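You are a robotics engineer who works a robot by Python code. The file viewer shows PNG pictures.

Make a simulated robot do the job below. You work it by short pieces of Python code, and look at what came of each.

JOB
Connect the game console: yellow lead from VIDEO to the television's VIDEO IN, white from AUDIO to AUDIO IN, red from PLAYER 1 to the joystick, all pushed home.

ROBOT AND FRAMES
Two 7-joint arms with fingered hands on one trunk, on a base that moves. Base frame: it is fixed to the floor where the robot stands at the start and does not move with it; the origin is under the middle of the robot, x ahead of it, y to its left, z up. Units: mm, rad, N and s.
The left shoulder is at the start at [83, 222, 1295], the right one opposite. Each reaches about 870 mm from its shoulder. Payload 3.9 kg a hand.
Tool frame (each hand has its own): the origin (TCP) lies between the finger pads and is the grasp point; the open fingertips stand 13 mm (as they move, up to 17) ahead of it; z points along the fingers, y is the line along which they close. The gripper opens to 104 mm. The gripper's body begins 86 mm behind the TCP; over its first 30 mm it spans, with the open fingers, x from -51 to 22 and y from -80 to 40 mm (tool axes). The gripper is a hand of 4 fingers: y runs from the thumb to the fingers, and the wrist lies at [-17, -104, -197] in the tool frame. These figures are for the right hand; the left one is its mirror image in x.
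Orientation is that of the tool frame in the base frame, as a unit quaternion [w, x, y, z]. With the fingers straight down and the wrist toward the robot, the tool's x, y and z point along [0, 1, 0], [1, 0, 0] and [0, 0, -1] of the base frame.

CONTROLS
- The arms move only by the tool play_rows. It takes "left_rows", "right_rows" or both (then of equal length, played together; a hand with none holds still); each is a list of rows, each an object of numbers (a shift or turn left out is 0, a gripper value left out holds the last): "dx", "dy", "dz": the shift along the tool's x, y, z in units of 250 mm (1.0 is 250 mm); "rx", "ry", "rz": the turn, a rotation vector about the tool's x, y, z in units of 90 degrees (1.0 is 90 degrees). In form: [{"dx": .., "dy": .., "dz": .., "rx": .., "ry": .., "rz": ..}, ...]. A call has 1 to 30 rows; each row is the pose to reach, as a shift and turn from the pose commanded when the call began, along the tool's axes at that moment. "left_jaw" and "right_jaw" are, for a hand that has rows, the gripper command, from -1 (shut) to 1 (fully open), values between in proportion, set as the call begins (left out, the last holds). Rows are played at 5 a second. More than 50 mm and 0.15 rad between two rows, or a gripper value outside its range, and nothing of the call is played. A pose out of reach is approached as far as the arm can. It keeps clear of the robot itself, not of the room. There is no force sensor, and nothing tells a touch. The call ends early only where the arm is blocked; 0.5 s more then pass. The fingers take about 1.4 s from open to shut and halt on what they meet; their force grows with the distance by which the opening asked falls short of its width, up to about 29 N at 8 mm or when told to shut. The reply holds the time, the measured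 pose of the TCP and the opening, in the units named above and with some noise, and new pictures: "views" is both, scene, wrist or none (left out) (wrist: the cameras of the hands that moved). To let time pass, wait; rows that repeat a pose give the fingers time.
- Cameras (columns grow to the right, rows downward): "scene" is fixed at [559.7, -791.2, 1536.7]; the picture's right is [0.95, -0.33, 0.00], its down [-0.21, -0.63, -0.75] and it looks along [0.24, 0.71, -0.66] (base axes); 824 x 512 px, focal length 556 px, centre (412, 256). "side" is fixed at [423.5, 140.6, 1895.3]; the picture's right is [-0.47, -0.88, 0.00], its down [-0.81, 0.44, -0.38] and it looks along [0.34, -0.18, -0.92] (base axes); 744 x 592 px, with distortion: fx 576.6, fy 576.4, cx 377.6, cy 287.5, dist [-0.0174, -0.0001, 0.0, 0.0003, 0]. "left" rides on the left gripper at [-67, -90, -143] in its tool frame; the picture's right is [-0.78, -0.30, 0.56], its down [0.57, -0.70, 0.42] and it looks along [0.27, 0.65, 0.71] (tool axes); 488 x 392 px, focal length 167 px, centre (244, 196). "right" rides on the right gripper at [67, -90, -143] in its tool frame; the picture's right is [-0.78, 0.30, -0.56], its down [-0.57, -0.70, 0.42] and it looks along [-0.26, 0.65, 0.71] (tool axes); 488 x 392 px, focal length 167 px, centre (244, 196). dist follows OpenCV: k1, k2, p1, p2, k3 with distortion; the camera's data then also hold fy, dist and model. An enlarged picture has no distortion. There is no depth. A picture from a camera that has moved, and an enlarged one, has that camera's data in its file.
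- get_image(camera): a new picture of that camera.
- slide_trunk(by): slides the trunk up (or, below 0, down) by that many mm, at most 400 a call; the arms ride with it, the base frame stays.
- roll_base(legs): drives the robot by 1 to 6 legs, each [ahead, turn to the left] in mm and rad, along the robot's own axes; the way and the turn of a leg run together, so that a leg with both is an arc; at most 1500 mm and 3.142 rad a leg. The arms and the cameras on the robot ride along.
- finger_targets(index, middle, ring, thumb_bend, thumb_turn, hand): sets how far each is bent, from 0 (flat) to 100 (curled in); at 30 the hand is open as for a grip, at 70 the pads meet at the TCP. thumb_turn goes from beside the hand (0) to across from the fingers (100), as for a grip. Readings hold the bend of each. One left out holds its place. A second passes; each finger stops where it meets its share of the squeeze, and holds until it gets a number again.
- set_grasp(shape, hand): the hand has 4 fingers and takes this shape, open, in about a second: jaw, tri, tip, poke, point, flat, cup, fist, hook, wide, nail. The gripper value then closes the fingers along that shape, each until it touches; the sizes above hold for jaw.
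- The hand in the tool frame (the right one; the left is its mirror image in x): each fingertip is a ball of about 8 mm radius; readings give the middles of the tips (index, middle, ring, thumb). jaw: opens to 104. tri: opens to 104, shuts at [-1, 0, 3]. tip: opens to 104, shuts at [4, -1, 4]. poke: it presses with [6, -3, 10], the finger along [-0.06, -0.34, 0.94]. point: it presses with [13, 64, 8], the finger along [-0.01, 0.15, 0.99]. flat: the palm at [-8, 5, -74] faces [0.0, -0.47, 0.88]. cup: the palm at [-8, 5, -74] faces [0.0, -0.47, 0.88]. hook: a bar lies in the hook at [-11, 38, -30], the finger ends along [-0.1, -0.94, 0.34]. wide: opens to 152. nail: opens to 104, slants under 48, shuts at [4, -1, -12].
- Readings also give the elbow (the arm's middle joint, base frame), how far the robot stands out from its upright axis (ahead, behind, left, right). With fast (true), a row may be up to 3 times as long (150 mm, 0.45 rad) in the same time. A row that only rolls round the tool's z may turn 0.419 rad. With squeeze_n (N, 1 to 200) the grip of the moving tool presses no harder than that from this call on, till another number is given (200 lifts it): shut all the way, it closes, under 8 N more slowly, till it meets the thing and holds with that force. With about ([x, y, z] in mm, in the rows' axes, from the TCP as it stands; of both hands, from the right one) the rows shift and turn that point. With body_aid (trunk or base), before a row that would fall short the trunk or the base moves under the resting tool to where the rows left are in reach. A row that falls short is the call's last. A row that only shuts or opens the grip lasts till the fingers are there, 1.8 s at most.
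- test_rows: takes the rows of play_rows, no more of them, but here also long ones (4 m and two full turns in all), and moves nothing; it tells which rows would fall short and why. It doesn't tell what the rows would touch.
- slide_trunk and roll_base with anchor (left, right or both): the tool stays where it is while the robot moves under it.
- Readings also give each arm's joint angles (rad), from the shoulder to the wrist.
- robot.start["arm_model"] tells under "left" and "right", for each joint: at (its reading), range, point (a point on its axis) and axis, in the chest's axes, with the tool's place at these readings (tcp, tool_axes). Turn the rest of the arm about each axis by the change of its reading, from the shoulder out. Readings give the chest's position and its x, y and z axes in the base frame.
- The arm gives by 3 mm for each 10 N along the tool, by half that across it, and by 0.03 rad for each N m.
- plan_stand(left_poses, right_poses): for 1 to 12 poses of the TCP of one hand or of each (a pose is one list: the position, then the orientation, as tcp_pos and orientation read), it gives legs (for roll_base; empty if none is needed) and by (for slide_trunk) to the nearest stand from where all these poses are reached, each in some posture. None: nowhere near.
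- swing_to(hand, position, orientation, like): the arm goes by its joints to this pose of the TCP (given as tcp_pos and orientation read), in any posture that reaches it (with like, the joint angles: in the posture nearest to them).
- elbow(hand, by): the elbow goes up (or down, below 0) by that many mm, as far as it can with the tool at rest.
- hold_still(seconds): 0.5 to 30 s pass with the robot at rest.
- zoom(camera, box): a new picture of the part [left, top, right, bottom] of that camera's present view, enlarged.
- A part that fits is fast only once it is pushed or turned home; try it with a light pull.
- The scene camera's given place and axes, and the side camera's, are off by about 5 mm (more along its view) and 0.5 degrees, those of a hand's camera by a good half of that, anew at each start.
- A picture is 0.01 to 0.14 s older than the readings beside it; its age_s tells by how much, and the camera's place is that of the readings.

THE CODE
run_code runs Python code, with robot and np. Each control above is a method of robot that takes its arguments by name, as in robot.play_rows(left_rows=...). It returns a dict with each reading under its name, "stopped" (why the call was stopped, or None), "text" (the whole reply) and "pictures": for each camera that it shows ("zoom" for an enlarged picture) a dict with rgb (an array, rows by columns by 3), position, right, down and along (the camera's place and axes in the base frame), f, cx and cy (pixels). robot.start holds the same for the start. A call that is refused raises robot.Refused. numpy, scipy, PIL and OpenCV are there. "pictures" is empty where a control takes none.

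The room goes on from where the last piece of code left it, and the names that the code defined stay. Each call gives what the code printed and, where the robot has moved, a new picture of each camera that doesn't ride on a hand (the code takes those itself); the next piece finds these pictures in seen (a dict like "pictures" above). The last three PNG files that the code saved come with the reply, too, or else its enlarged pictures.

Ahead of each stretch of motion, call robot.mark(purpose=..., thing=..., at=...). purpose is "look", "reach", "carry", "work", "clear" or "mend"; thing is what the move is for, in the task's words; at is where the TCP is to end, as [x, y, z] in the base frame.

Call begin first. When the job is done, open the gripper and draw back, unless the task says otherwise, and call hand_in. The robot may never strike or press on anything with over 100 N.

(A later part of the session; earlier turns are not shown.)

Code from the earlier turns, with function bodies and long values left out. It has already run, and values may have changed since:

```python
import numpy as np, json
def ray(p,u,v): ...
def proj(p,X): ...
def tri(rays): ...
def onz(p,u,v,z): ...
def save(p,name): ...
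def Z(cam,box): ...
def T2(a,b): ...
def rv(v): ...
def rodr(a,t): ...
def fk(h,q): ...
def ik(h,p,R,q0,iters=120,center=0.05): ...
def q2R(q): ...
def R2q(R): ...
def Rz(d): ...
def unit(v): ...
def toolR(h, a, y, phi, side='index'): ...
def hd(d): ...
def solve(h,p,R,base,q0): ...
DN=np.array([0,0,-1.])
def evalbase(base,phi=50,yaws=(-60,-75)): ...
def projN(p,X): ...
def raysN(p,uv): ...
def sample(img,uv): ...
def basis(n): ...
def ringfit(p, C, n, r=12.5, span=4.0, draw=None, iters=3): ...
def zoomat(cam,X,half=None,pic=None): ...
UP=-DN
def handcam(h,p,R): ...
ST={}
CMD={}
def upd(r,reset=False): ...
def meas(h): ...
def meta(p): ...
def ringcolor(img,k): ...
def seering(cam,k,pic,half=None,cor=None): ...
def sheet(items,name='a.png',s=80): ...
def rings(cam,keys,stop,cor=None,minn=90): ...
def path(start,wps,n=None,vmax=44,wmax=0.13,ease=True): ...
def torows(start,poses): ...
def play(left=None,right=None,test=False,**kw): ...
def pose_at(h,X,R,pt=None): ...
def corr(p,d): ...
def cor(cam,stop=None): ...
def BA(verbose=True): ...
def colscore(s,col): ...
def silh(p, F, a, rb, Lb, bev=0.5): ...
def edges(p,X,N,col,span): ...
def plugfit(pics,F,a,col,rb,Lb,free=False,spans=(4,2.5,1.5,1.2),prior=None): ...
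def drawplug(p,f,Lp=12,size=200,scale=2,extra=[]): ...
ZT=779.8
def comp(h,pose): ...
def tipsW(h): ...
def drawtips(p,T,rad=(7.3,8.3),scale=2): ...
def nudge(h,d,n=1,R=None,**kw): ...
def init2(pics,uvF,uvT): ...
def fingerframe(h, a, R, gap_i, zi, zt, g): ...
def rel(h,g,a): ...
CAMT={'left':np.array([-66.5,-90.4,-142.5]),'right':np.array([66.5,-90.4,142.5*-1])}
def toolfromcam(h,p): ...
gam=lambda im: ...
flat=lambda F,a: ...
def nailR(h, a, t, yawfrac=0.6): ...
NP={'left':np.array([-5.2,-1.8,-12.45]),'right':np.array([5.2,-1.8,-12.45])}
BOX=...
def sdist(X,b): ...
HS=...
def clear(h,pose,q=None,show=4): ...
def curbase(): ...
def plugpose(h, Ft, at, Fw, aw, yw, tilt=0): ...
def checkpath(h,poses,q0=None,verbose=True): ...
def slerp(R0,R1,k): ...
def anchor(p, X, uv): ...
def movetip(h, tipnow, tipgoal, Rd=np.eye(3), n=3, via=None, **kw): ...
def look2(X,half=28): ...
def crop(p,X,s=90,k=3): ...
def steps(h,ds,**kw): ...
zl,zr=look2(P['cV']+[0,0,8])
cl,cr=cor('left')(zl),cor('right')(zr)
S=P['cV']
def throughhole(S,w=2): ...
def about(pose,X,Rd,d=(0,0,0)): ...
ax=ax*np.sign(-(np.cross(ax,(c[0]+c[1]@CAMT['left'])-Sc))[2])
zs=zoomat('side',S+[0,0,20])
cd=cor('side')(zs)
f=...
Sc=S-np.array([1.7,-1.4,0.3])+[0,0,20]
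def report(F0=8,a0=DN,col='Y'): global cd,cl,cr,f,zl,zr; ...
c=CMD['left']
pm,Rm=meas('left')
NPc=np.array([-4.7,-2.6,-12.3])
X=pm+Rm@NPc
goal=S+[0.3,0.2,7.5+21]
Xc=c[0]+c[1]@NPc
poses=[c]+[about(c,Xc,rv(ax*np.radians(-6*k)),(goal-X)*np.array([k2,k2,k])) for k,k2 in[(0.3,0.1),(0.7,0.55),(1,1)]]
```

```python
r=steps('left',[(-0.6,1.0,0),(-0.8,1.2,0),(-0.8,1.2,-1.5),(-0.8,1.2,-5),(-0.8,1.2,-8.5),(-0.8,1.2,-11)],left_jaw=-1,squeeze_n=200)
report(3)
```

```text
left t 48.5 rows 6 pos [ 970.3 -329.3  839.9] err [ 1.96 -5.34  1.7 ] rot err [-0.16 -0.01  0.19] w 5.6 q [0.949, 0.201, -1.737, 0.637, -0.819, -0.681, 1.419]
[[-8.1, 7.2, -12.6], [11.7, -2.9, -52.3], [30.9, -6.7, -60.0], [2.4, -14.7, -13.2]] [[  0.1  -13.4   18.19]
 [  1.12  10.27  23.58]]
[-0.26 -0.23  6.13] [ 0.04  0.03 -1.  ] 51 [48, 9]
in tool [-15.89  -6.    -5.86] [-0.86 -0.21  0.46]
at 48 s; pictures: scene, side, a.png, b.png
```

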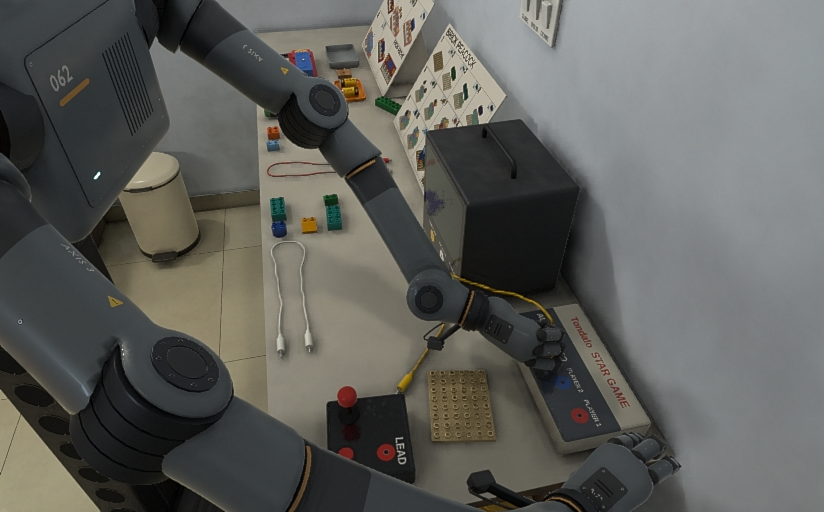

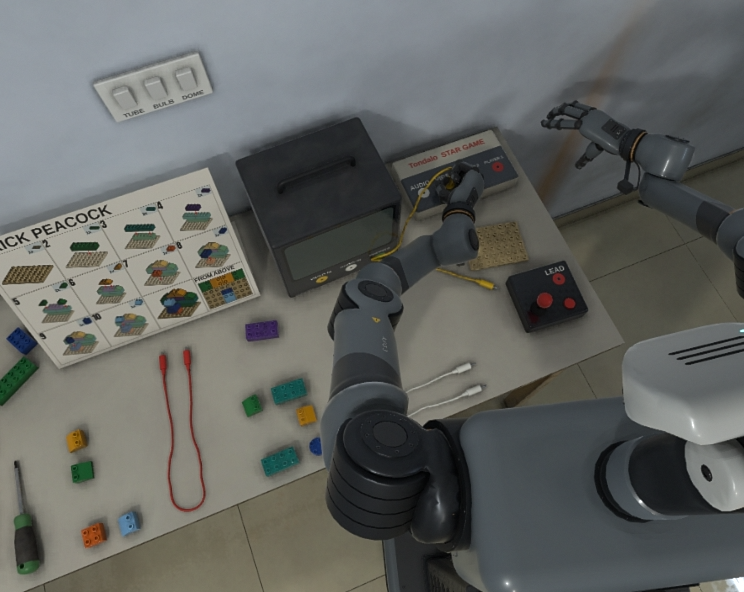

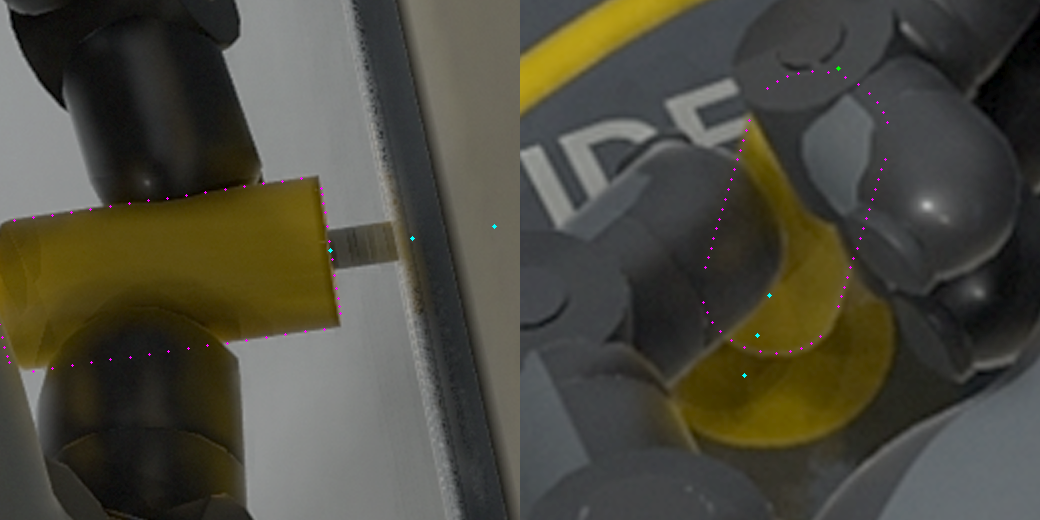

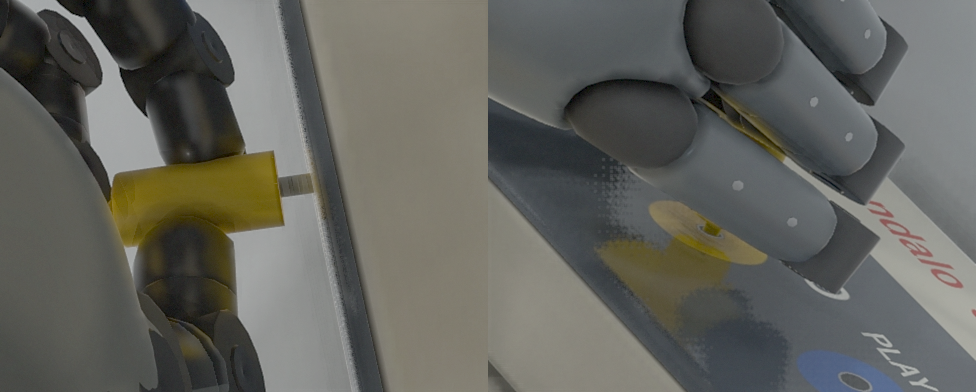

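```python
r=steps('left',[(0,0.3,1.5),(0,0.5,4),(0,0.3,12),(0,0,20),(0,0,24.5)],left_jaw=-0.65)
def standing(F0,col='Y',a0=DN,usecams=('left','side')):
    global zl,zr,cl,cr,f,cd
    zl=zoomat('left',S-a0*(F0+14),half=41); cl=cor('left')(zl); pics=[cl]
    cd=cor(usecams[1])(zoomat(usecams[1],S-a0*20)); pics.append(cd)
    best=None
    for h0 in (F0-4,F0,F0+4):
        try: f=plugfit(pics,S-a0*h0,a0,col,6.35,27.9,spans=(4,3,2,1.5,1.2),prior=throughhole(S,0.3))
        except Exception: continue
        if best is None or f['inl']>best['inl']: best=f
    f=best; print('F-S',f['F']-S,'a',f['a'],f['inl'],f['n'])
    pt,Rt=toolfromcam('left',zl); print('in tool',Rt.T@(f['F']-pt),Rt.T@f['a'],'pinch-S by cam pose',pt+Rt@NPc-S,'by reading',tipsW('left')[[0,3]]-S)
    save(np.hstack([drawplug(cl,f,14,size=300),drawplug(cd,f,14,size=300,scale=4,extra=[f['F']-f['a']*38])]),'a.png')
    save(gam(zl['rgb']),'b.png')
standing(6)
```

```text
left t 49.9 rows 5 pos [ 971.5 -324.4  862.6] err [ 3.16 -0.44 -0.1 ] rot err [0.03 0.08 0.31] w 19.6 q [0.963, 0.288, -1.689, 0.796, -0.761, -0.703, 1.299]
F-S [-0.36  1.02  6.29] a [-0.   -0.04 -1.  ] 69 [52, 41]
in tool [-37.29  -7.99  -0.45] [-0.89 -0.15  0.42] pinch-S by cam pose [ 2.94  2.62 41.19] by reading [[  2.3  -17.23  40.81]
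 [  0.25  17.87  44.34]]
at 50 s; pictures: scene, side, a.png, b.png
```

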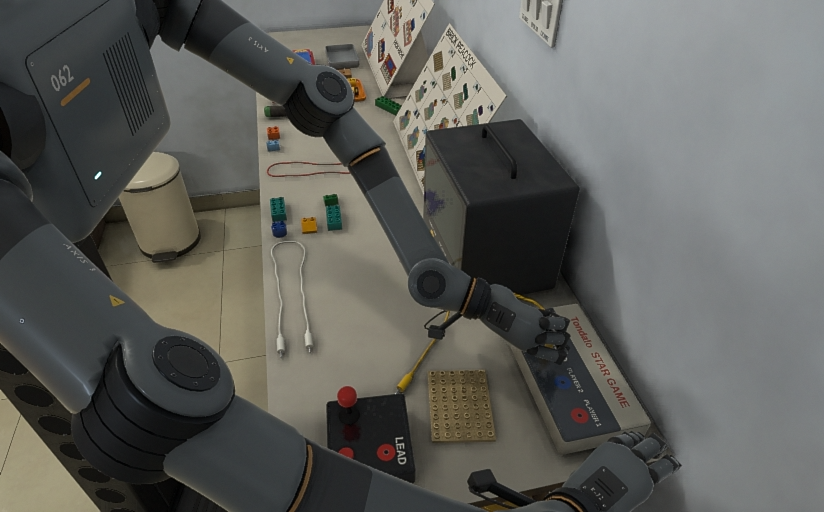

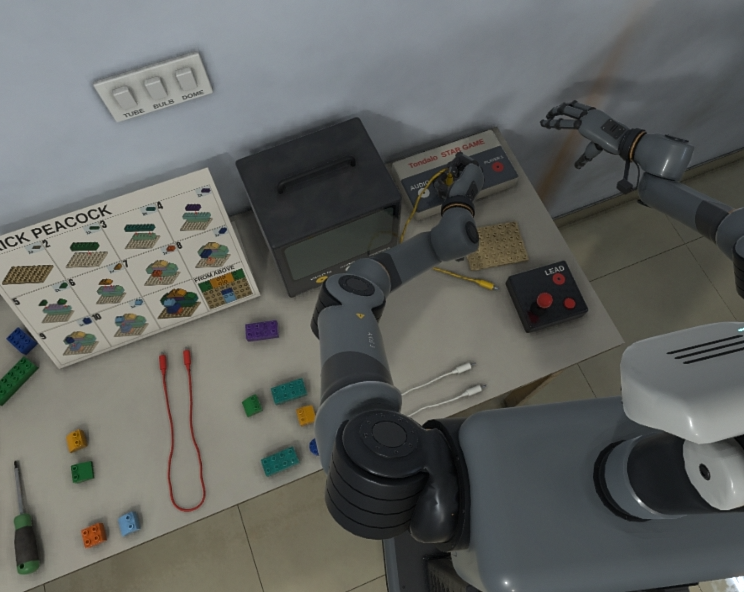

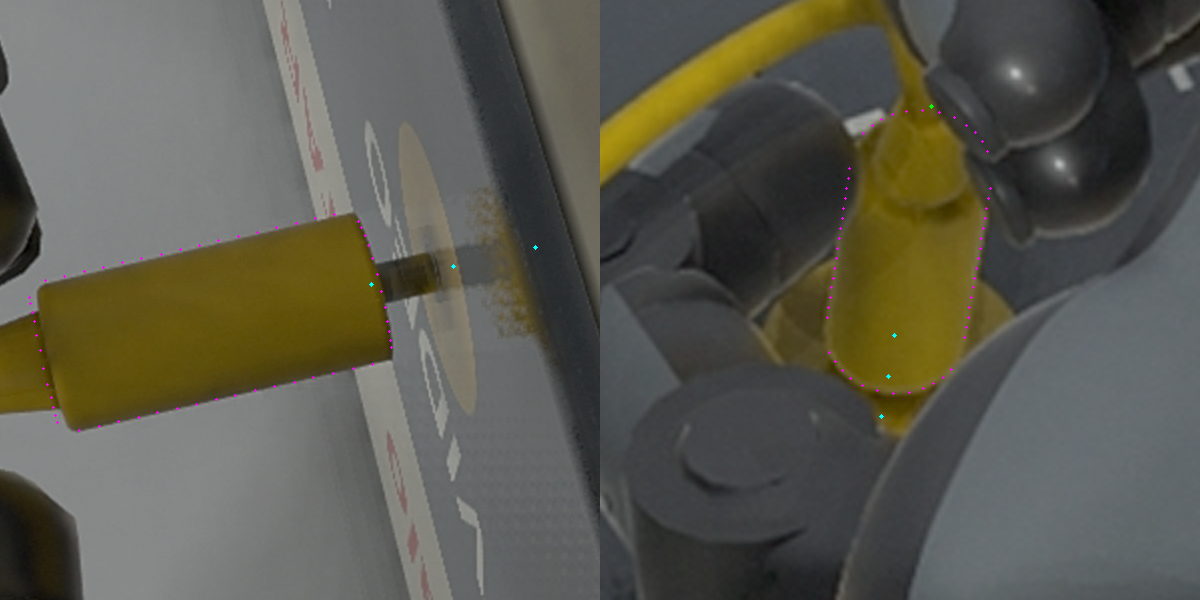

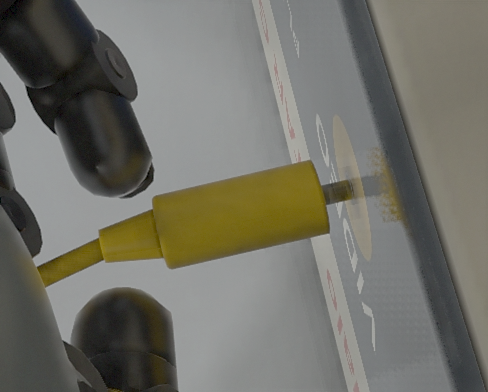

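```python
r=steps('left',[(-2.2,-0.5,-0.5),(-2.8,-0.5,-1.5),(-2.8,-0.3,-4.5),(-2.8,0.2,-8),(-2.8,0.7,-11.5),(-2.8,1.0,-14)],left_jaw=-1)
print(r['left_fingertips']); standing(2)
```

```text
left t 51.6 rows 6 pos [ 966.7 -328.4  856. ] err [ 1.16 -5.44  7.3 ] rot err [-0.75 -0.31  0.1 ] w 3.6 q [0.953, 0.253, -1.696, 0.742, -0.796, -0.703, 1.349]
[[-7.9, 6.9, -11.1], [11.3, -3.2, -53.2], [29.7, -6.7, -60.6], [2.9, -10.2, -14.6]]
F-S [-0.62  0.01  5.3 ] a [ 0.07  0.05 -1.  ] 59 [50, 19]
in tool [-29.97  -9.29   2.11] [-0.84 -0.24  0.49] pinch-S by cam pose [-2.71 -1.01 35.06] by reading [[ -2.1  -12.1   33.8 ]
 [ -3.     6.95  41.4 ]]
at 52 s; pictures: scene, side, a.png, b.png
```

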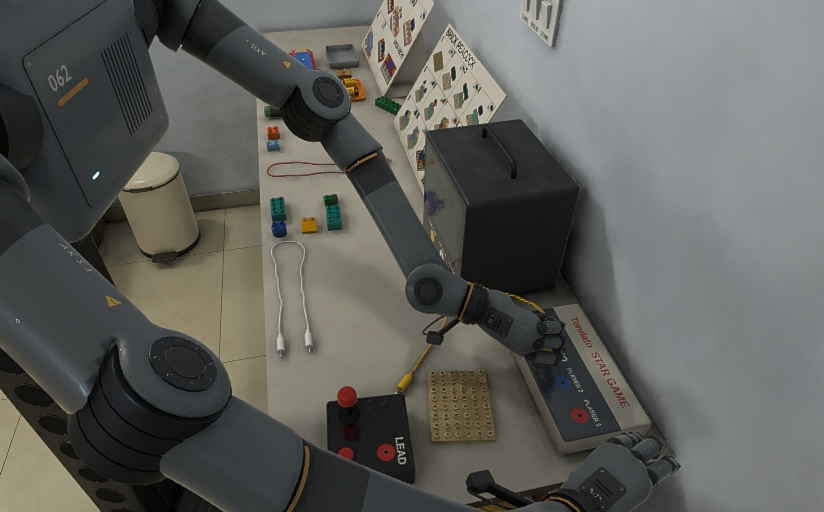

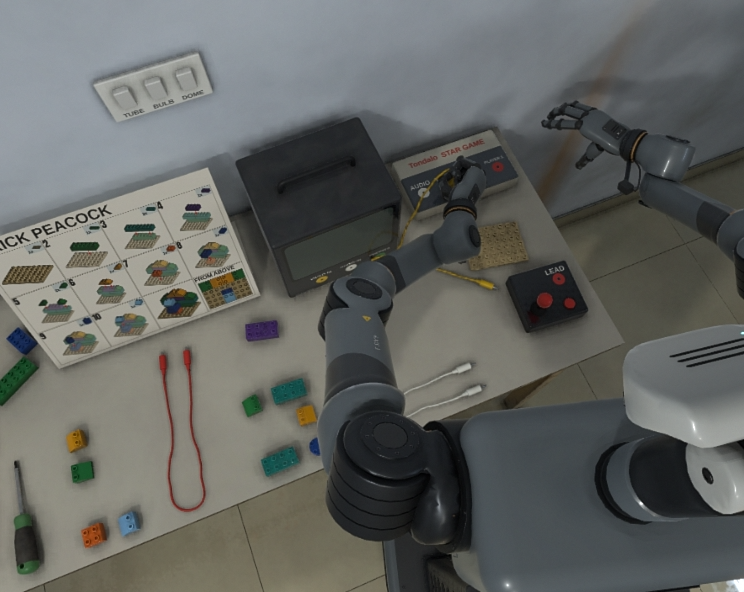

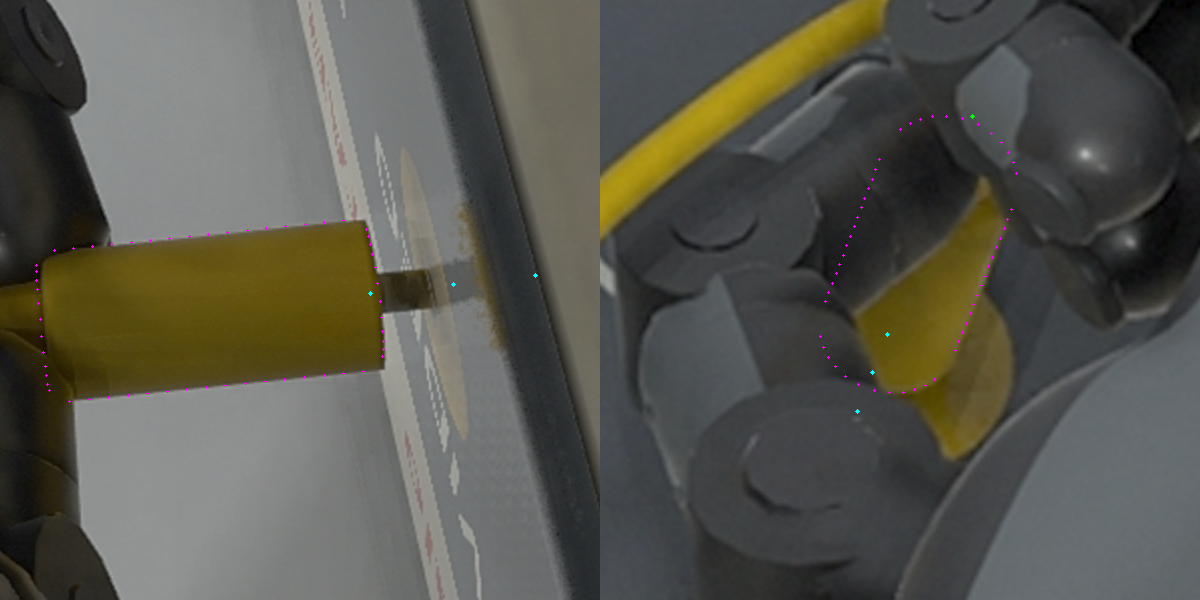

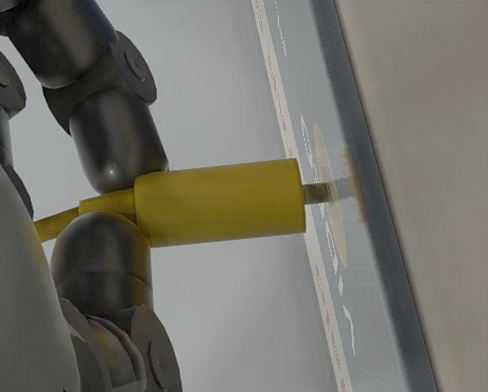

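```python
r=steps('left',[(1.0,1.5,0),(2.0,3.0,0),(2.6,4.0,0)])
print(r['left_fingertips'],r['chest position']); standing(3)
```

```text
left t 52.7 rows 3 pos [ 968.3 -326.9  853.7] err [ 0.16 -7.94  5.  ] rot err [-0.72 -0.14  0.24] w 3.1 q [0.951, 0.258, -1.698, 0.74, -0.805, -0.702, 1.361]
[[-8.1, 7.8, -12.2], [11.6, -3.0, -58.3], [29.6, -4.7, -63.3], [0.8, -9.9, -14.6]] [296.4, -58.9, 1290.7]
F-S [-0.21 -0.81  1.39] a [-0.06  0.04 -1.  ] 55 [49, 19]
in tool [-31.88  -7.59   1.95] [-0.89 -0.25  0.37] pinch-S by cam pose [-1.45  0.39 32.43] by reading [[ -1.45 -11.58  32.  ]
 [ -2.22   7.63  37.35]]
at 53 s; pictures: scene, side, a.png, b.png
```

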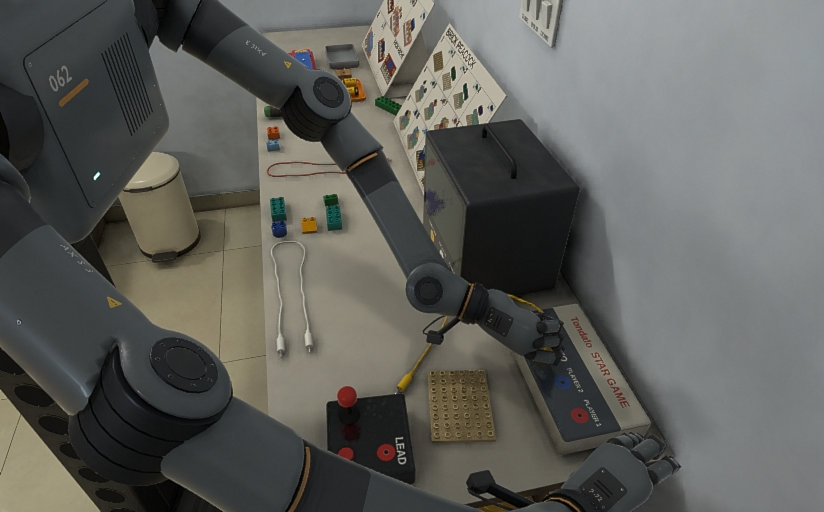

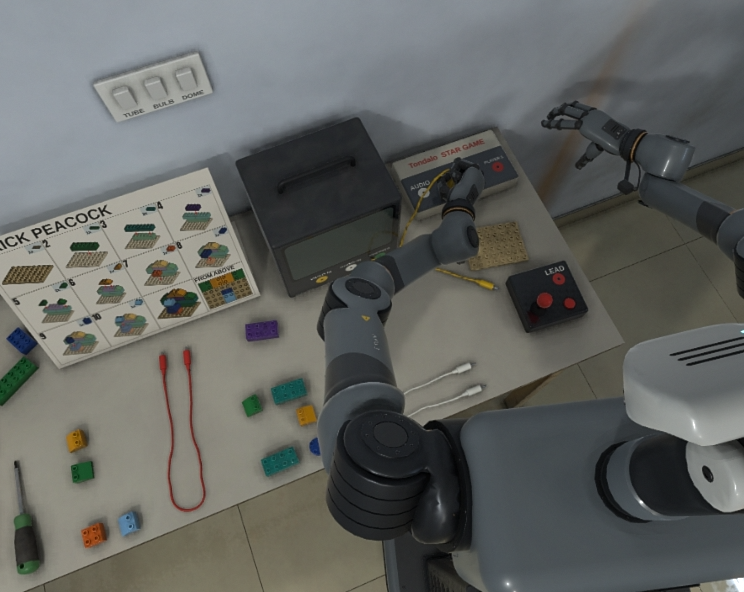

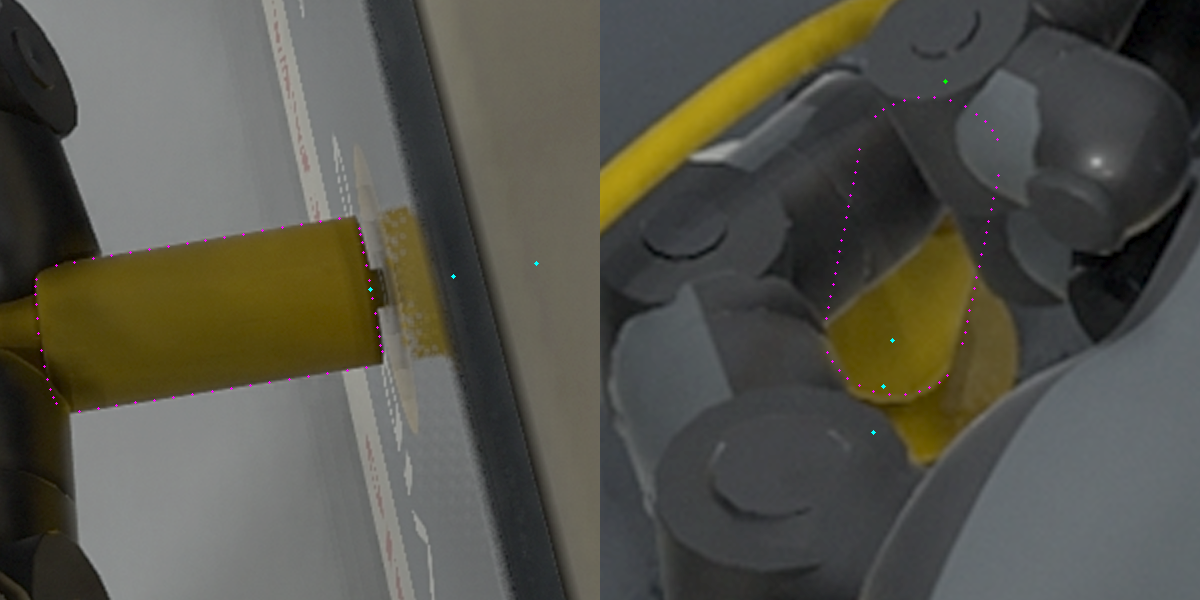

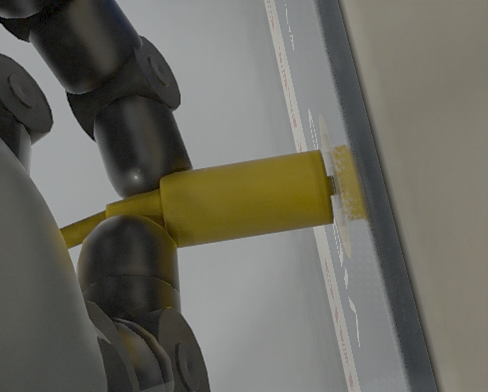

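```python
r=steps('left',[(-0.5,1.6,-1.2),(-0.6,3.2,-3.0)])
print(r['left_fingertips'],r['chest position']); standing(1)
```

```text
left t 53.4 rows 2 pos [ 968.  -325.2  853.1] err [ 0.46 -9.44  7.4 ] rot err [-0.97 -0.31  0.23] w 2.8 q [0.948, 0.262, -1.698, 0.74, -0.815, -0.705, 1.372]
[[-8.5, 8.4, -10.7], [11.6, -3.0, -58.3], [29.6, -4.7, -63.3], [-0.5, -8.6, -15.7]] [297.2, -58.2, 1292.1]
F-S [-1.07  1.24 -2.42] a [ 0.01 -0.02 -1.  ] 52 [44, 20]
in tool [-35.34  -7.35   1.77] [-0.89 -0.18  0.43] pinch-S by cam pose [-0.92  3.49 31.55] by reading [[ -0.48 -10.52  30.54]
 [ -3.9    7.75  36.24]]
at 53 s; pictures: scene, side, a.png, b.png
```

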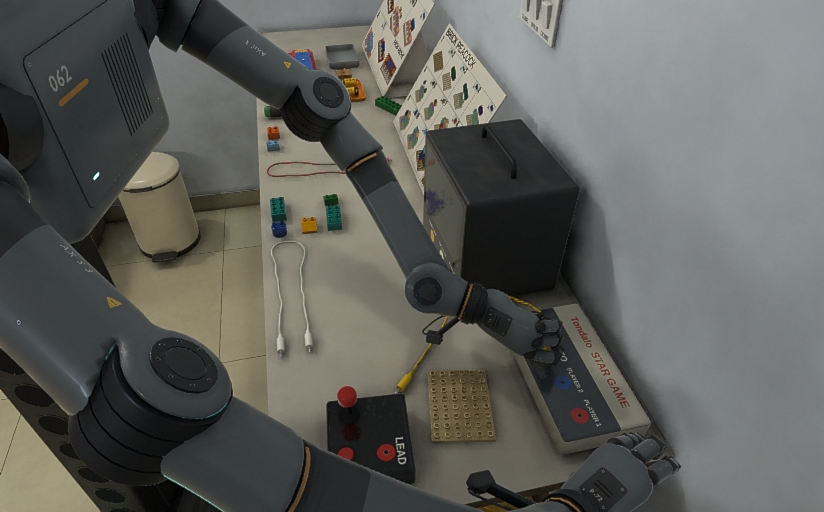

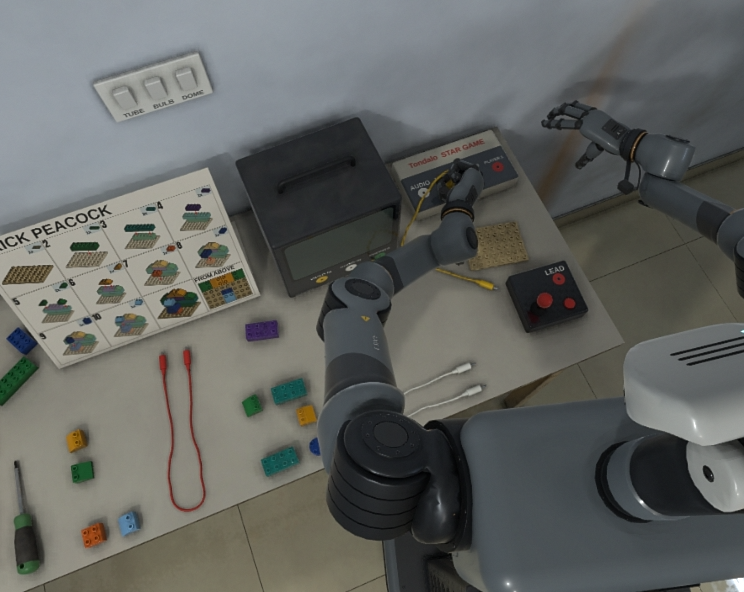

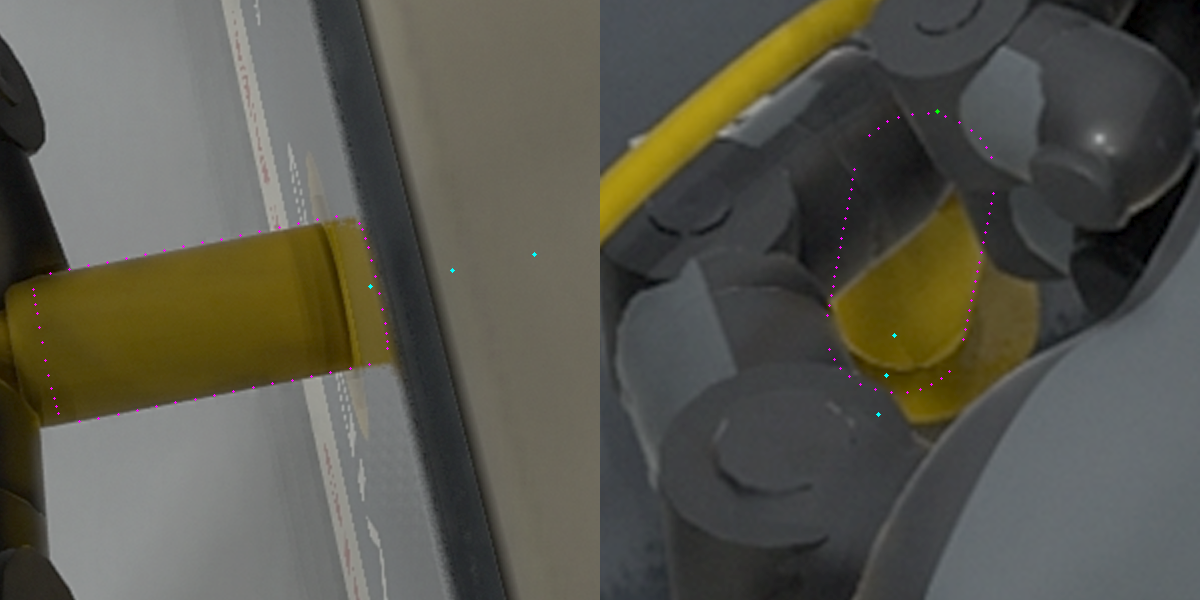

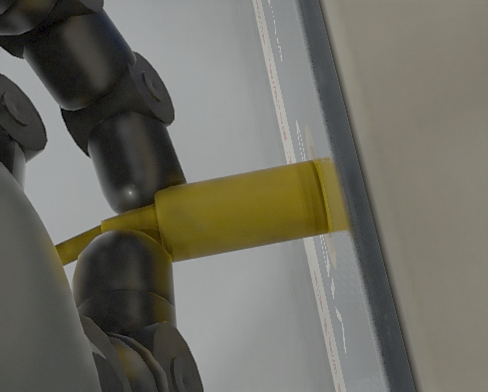

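```python
r=steps('left',[(0,-3.5,3.5),(0,-7,7.5),(0,-8,10.5),(0,-8.5,13.5)],left_jaw=-1,squeeze_n=3)
print(r['left_fingertips'],r['chest position']); standing(0)
```

```text
left t 54.8 rows 4 pos [ 968.2 -324.4  858.1] err [ 0.66 -0.14 -1.1 ] rot err [ 0.02 -0.19  0.17] w 0.5 q [0.951, 0.278, -1.681, 0.784, -0.778, -0.705, 1.304]
[[-8.2, 6.7, -11.4], [10.1, -3.0, -55.0], [30.3, -4.6, -62.7], [-1.3, -11.2, -12.6]] [299.2, -58.2, 1292.0]
F-S [ 0.65 -0.32 -5.22] a [-0.   -0.02 -1.  ] 62 [44, 25]
in tool [-40.64  -7.83   7.11] [-0.89 -0.16  0.42] pinch-S by cam pose [-1.63  1.94 35.84] by reading [[-1.01 -7.98 35.63]
 [-1.51 10.95 38.9 ]]
at 55 s; pictures: scene, side, a.png, b.png
```

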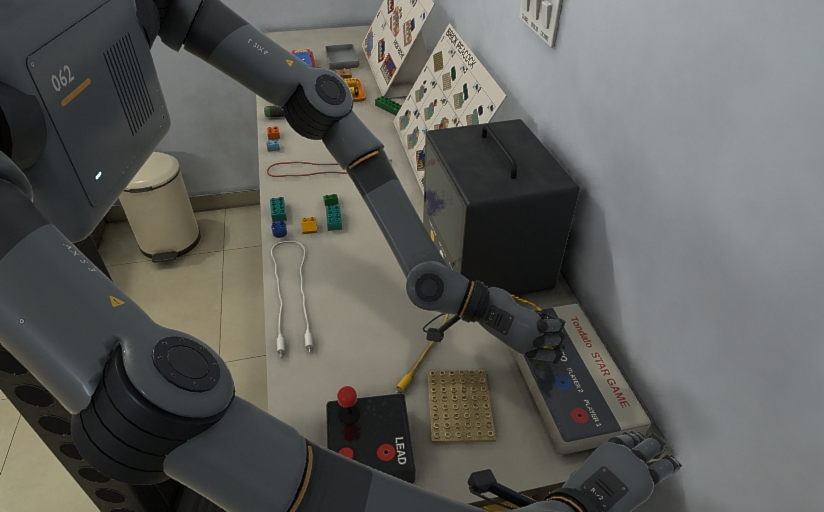

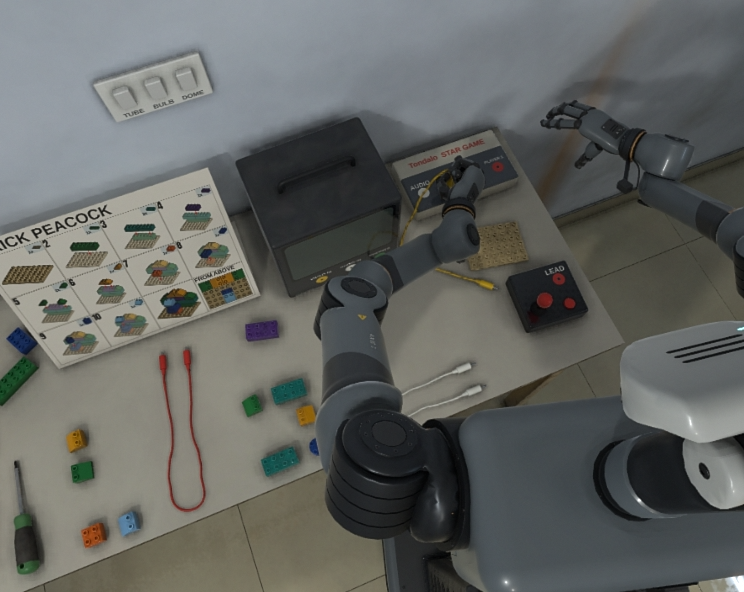

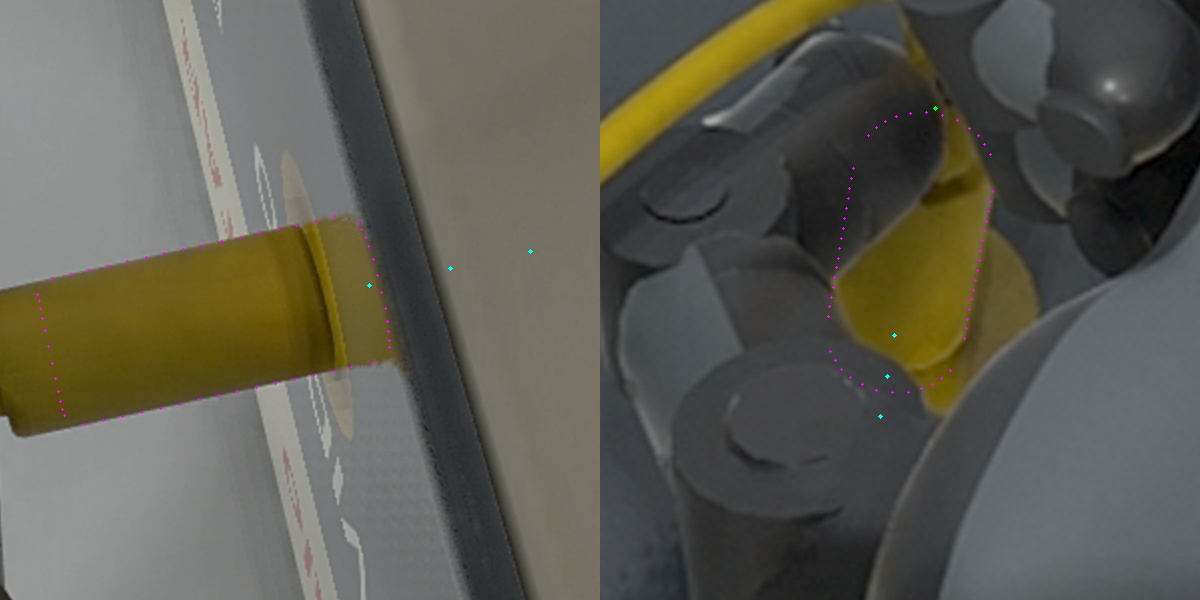

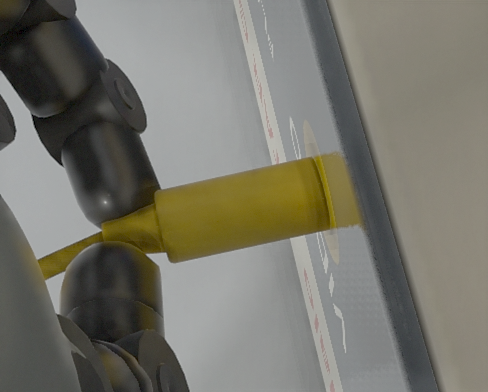

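```python
zs=zoomat('scene',[735,-262,786]); zd_=zoomat('side',[735,-262,786]); cs,cd=cor('scene')(zs),cor('side')(zd_)
save(zs,'a.png'); save(zd_,'b.png')
```

```text
at 55 s; pictures: a.png, b.png
```

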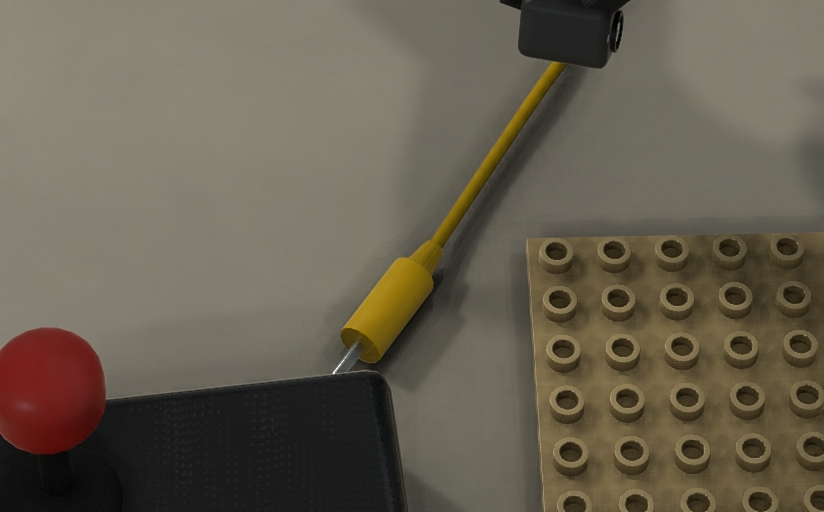

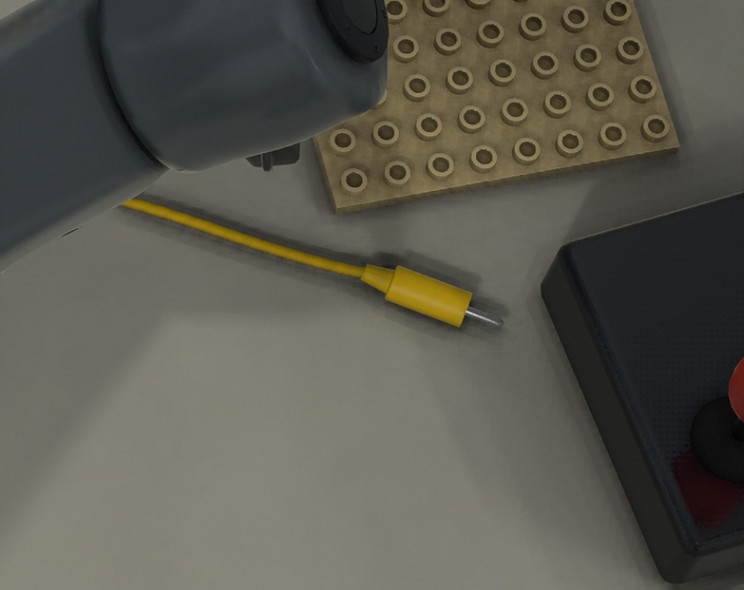

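```python
F0,a0=init2([cs,cd],[(361,344),(465,309)],[(334,378),(503,324)]); print(F0,a0)
fP=plugfit([cs,cd],F0,unit(onz(cd,503,324,786.2)-onz(cd,364,272,786.2)),'Y',6.35,27.9,spans=(4,3,2,1.5,1.2)); print(fP['F'],fP['a'],fP['inl'],np.degrees(np.arctan2(fP['a'][1],fP['a'][0])))
pc=[onz(cd,337,210,785),onz(cd,679,148,785),onz(cs,527,239,785),onz(cs,824,232,785)]; print(pc)
print('joy corner',onz(cd,562,245,820),onz(cd,700,553,820))
u=unit(pc[1]-pc[0]); v=np.cross(u,UP)*-1; v*=np.sign(v[0]); cc=pc[0]+u*64+v*48; print(cc,np.degrees(np.arctan2(v[1],v[0])))
BOX['plate']=([cc[0],cc[1]],np.degrees(np.arctan2(v[1],v[0])),[48,64],[ZT,790])
a=unit(fP['a']*[1,1,0]); g=fP['F']-a*21; g[2]=786.2
HS['iDIP']=([-10,34,-14],9); HS['thIP']=([-1,-44,-15],10)
for t in(22,25):
    Rn=nailR('left',a,t); want=pose_at('left',[g[0],g[1],ZT+8.5],Rn,NP['left'])
    q,e1,e2,pts=solve('left',*want,curbase(),[0.3,0.5,-1.2,1.7,-0.3,-1.1,2.0]); print(q,e1,clear('left',want,pts,8))
    print({n:(want[0]+Rn@HS[n][0]).round() for n in('iDIP','iPIP','mPIP','rPIP','thIP','collar','wrist')})
```

```text
[ 713.87 -292.45  786.56] [-0.78 -0.62  0.05]
[ 713.35 -292.65  786.25] [-0.78 -0.63  0.01] 102 -140.83256178081584
[array([ 768.01, -273.24,  785.  ]), array([ 731.26, -394.66,  785.  ]), array([ 768.65, -273.04,  785.  ]), array([ 848.18, -297.09,  785.  ])]
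joy corner [ 709.67 -321.71  820.  ] [ 594.5  -301.28  820.  ]
[ 795.41 -348.4   785.  ] -16.839335785119253
[ 0.59  0.57 -1.35  1.56  0.37 -0.61  1.26] 6.368754457758135e-07 [(-5, 'iDIP', 'plate'), (-5, 'mPIP', 'plate'), (-1, 'iDIP', 'table'), (1, 'rPIP', 'plate'), (2, 'rPIP', 'table'), (4, 'thIP', 'table'), (5, 'mPIP', 'table'), (8, 'iPIP', 'plate')]
{'iDIP': array([ 754., -306.,  788.]), 'iPIP': array([ 766., -307.,  808.]), 'mPIP': array([ 773., -287.,  795.]), 'rPIP': array([ 788., -267.,  792.]), 'thIP': array([ 701., -248.,  793.]), 'collar': array([ 734., -192.,  910.]), 'wrist': array([ 725., -156.,  961.])}
[ 0.61  0.58 -1.37  1.56  0.44 -0.55  1.25] 1.2669113198114628e-06 [(-6, 'mPIP', 'plate'), (-5, 'iDIP', 'plate'), (-1, 'iDIP', 'table'), (-1, 'rPIP', 'table'), (1, 'rPIP', 'plate'), (4, 'mPIP', 'table'), (4, 'thIP', 'table'), (6, 'rDIP', 'table')]
{'iDIP': array([ 754., -306.,  788.]), 'iPIP': array([ 767., -307.,  807.]), 'mPIP': array([ 773., -287.,  794.]), 'rPIP': array([ 788., -267.,  789.]), 'thIP': array([ 702., -248.,  794.]), 'collar': array([ 740., -189.,  907.]), 'wrist': array([ 733., -151.,  957.])}
at 55 s; pictures: none, as the robot has not moved
```

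```python
s=np.cross(UP,a); Rn=nailR('left',hd(-132),22)
ti=np.array([-11.5,47,-1.5]); I0=fP['F']-a*24+s*17.5; I0[2]=ZT+9.5
hov=(I0+[0,0,12]-Rn@ti-np.array([1.5,-1.3,0]),Rn); c=CMD['left']
m1=(c[0]+[-38,2,6],c[1]); m2=(np.array([830,-290,890.]),slerp(c[1],Rn,0.45)); m3=(hov[0]+[12,-3,28],slerp(c[1],Rn,0.92))
Lp=[c]+path(c,[m1,m2,m3,hov]); checkpath('left',Lp); print(play(Lp,test=True))
```

```text
[ 968. -324.  859.] [ 0.85  0.27 -1.46  0.77 -0.95 -0.64  1.22] 0.0 [(25, 'thIP', 'console'), (32, 'iDIP', 'console')]
[ 947. -323.  862.] [ 0.76  0.28 -1.34  0.88 -0.99 -0.65  1.09] 0.0 [(28, 'thIP', 'console'), (35, 'iDIP', 'console')]
[ 928. -322.  866.] [ 0.69  0.29 -1.27  0.97 -1.   -0.68  0.99] 0.0 [(33, 'thIP', 'console'), (39, 'iDIP', 'console')]
[ 913. -320.  869.] [ 0.64  0.3  -1.23  1.05 -0.98 -0.69  0.91] 0.0 [(42, 'thIP', 'console'), (44, 'iDIP', 'console')]
[ 899. -317.  873.] [ 0.59  0.3  -1.19  1.13 -0.93 -0.72  0.83] 0.0 [(52, 'iDIP', 'console'), (54, 'thIP', 'console')]
[ 887. -313.  877.] [ 0.55  0.31 -1.16  1.22 -0.84 -0.75  0.76] 0.0 [(63, 'iDIP', 'console'), (67, 'thIP', 'console')]
[ 875. -309.  881.] [ 0.52  0.32 -1.13  1.31 -0.74 -0.78  0.7 ] 0.0 [(73, 'iDIP', 'console'), (73, 'cam', 'ball')]
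[ 864. -304.  885.] [ 0.48  0.32 -1.1   1.4  -0.62 -0.83  0.66] 0.0 [(71, 'cam', 'ball'), (83, 'iDIP', 'console')]
[ 853. -299.  888.] [ 0.45  0.33 -1.06  1.48 -0.5  -0.88  0.63] 0.0 [(77, 'cam', 'ball'), (92, 'thIP', 'plate')]
[ 840. -294.  890.] [ 0.44  0.34 -1.03  1.56 -0.39 -0.93  0.64] 0.0 [(89, 'cam', 'ball'), (95, 'thIP', 'plate')]
[ 826. -289.  890.] [ 0.42  0.35 -1.01  1.62 -0.29 -0.98  0.66] 0.0 [(96, 'thIP', 'plate'), (102, 'cam', 'ball')]
[ 810. -284.  888.] [ 0.39  0.36 -1.    1.68 -0.21 -1.02  0.7 ] 0.0 [(96, 'thIP', 'plate'), (103, 'thIP', 'table')]
[ 794. -279.  883.] [ 0.37  0.37 -0.99  1.73 -0.15 -1.04  0.75] 0.0 [(93, 'thIP', 'plate'), (100, 'thIP', 'table')]
[ 778. -275.  875.] [ 0.34  0.39 -0.99  1.76 -0.1  -1.05  0.81] 0.0 [(91, 'thIP', 'plate'), (94, 'iDIP', 'plate')]
[ 763. -270.  866.] [ 0.31  0.4  -0.99  1.79 -0.05 -1.05  0.86] 0.0 [(85, 'iDIP', 'plate'), (86, 'iDIP', 'joy')]
[ 749. -267.  857.] [ 0.28  0.41 -0.99  1.81 -0.02 -1.03  0.91] 0.0 [(72, 'iDIP', 'joy'), (75, 'iDIP', 'plate')]
[ 736. -263.  846.] [ 0.26  0.43 -0.99  1.81  0.02 -1.01  0.96] 0.0 [(60, 'iDIP', 'joy'), (64, 'iDIP', 'plate')]
[ 726. -260.  836.] [ 0.24  0.44 -0.99  1.81  0.06 -0.99  1.  ] 0.0 [(51, 'iDIP', 'joy'), (55, 'iDIP', 'plate')]
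[ 718. -258.  827.] [ 0.22  0.45 -0.99  1.81  0.1  -0.95  1.03] 0.0 [(44, 'iDIP', 'joy'), (47, 'iDIP', 'plate')]
[ 712. -257.  813.] [ 0.21  0.45 -0.99  1.78  0.13 -0.91  1.06] 0.0 [(37, 'iDIP', 'plate'), (39, 'iDIP', 'table')]
[ 707. -256.  800.] [ 0.19  0.44 -0.98  1.75  0.16 -0.87  1.07] 0.0 [(25, 'iDIP', 'table'), (28, 'rPIP', 'table')]
every row is in reach
left fingertips at the last pose, as now bent (base frame): [[714.0, -264.0, 813.0], [727.0, -232.0, 847.0], [736.0, -214.0, 847.0], [702.0, -248.0, 814.0]]
at 55 s; pictures: scene, side
```

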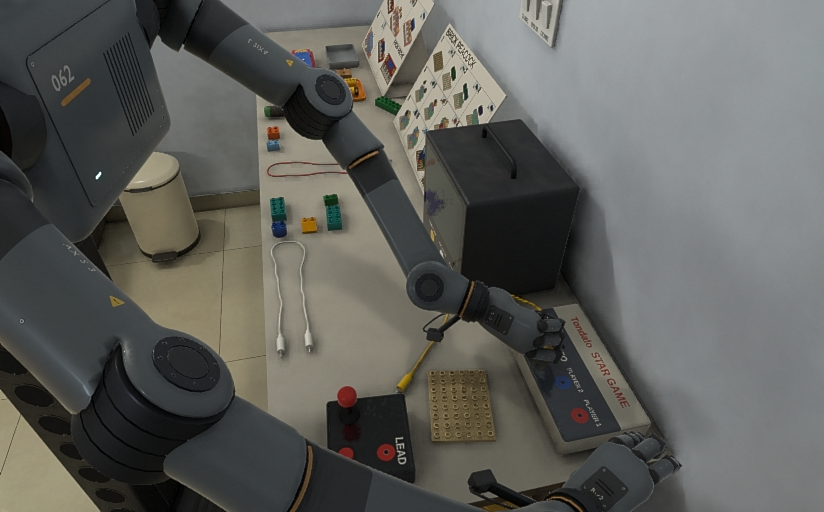

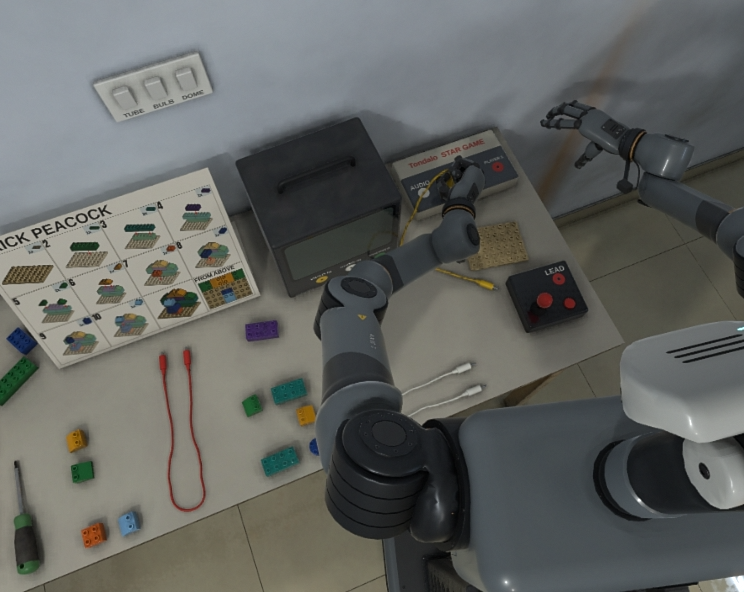

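```python
robot.mark(purpose='clear',thing='yellow plug in VIDEO',at=[913,-320,869])
r=play(Lp[:4],left_jaw=0.62,squeeze_n=5)
robot.mark(purpose='reach',thing='yellow lead, other plug',at=[float(x) for x in hov[0].round()])
r=play(Lp[4:])
print(r['left_fingertips'],tipsW('left'),I0)
zs=zoomat('scene',[725,-262,790]); T=tipsW('left'); save(drawtips(cor('scene')(zs),T,scale=1),'a.png')
zl=zoomat('left',g,half=50); save(gam(zl['rgb']),'b.png')
```

```text
left t 56.7 rows 4 pos [ 915.9 -321.2  867.5] err [ 2.6  -1.19 -1.38] rot err [-0.05  0.12  0.06] w 86.7 q [0.915, 0.37, -1.665, 1.082, -0.677, -0.864, 1.131]
left t 60.5 rows 17 pos [ 709.  -257.4  800.6] err [ 1.86 -1.71  0.24] rot err [-0.11  0.1   0.35] w 86.7 q [0.415, 0.604, -1.227, 1.759, 0.175, -0.792, 1.389]
[[-10.8, 49.4, 4.9], [11.0, -2.6, -45.9], [30.5, -6.8, -54.2], [0.0, -50.8, 3.5]] [[ 744.13 -293.69  795.15]
 [ 724.8  -234.86  839.03]
 [ 732.64 -214.75  839.79]
 [ 665.32 -231.29  802.51]] [ 743.01 -291.06  789.3 ]
at 60 s; pictures: scene, side, a.png, b.png
```

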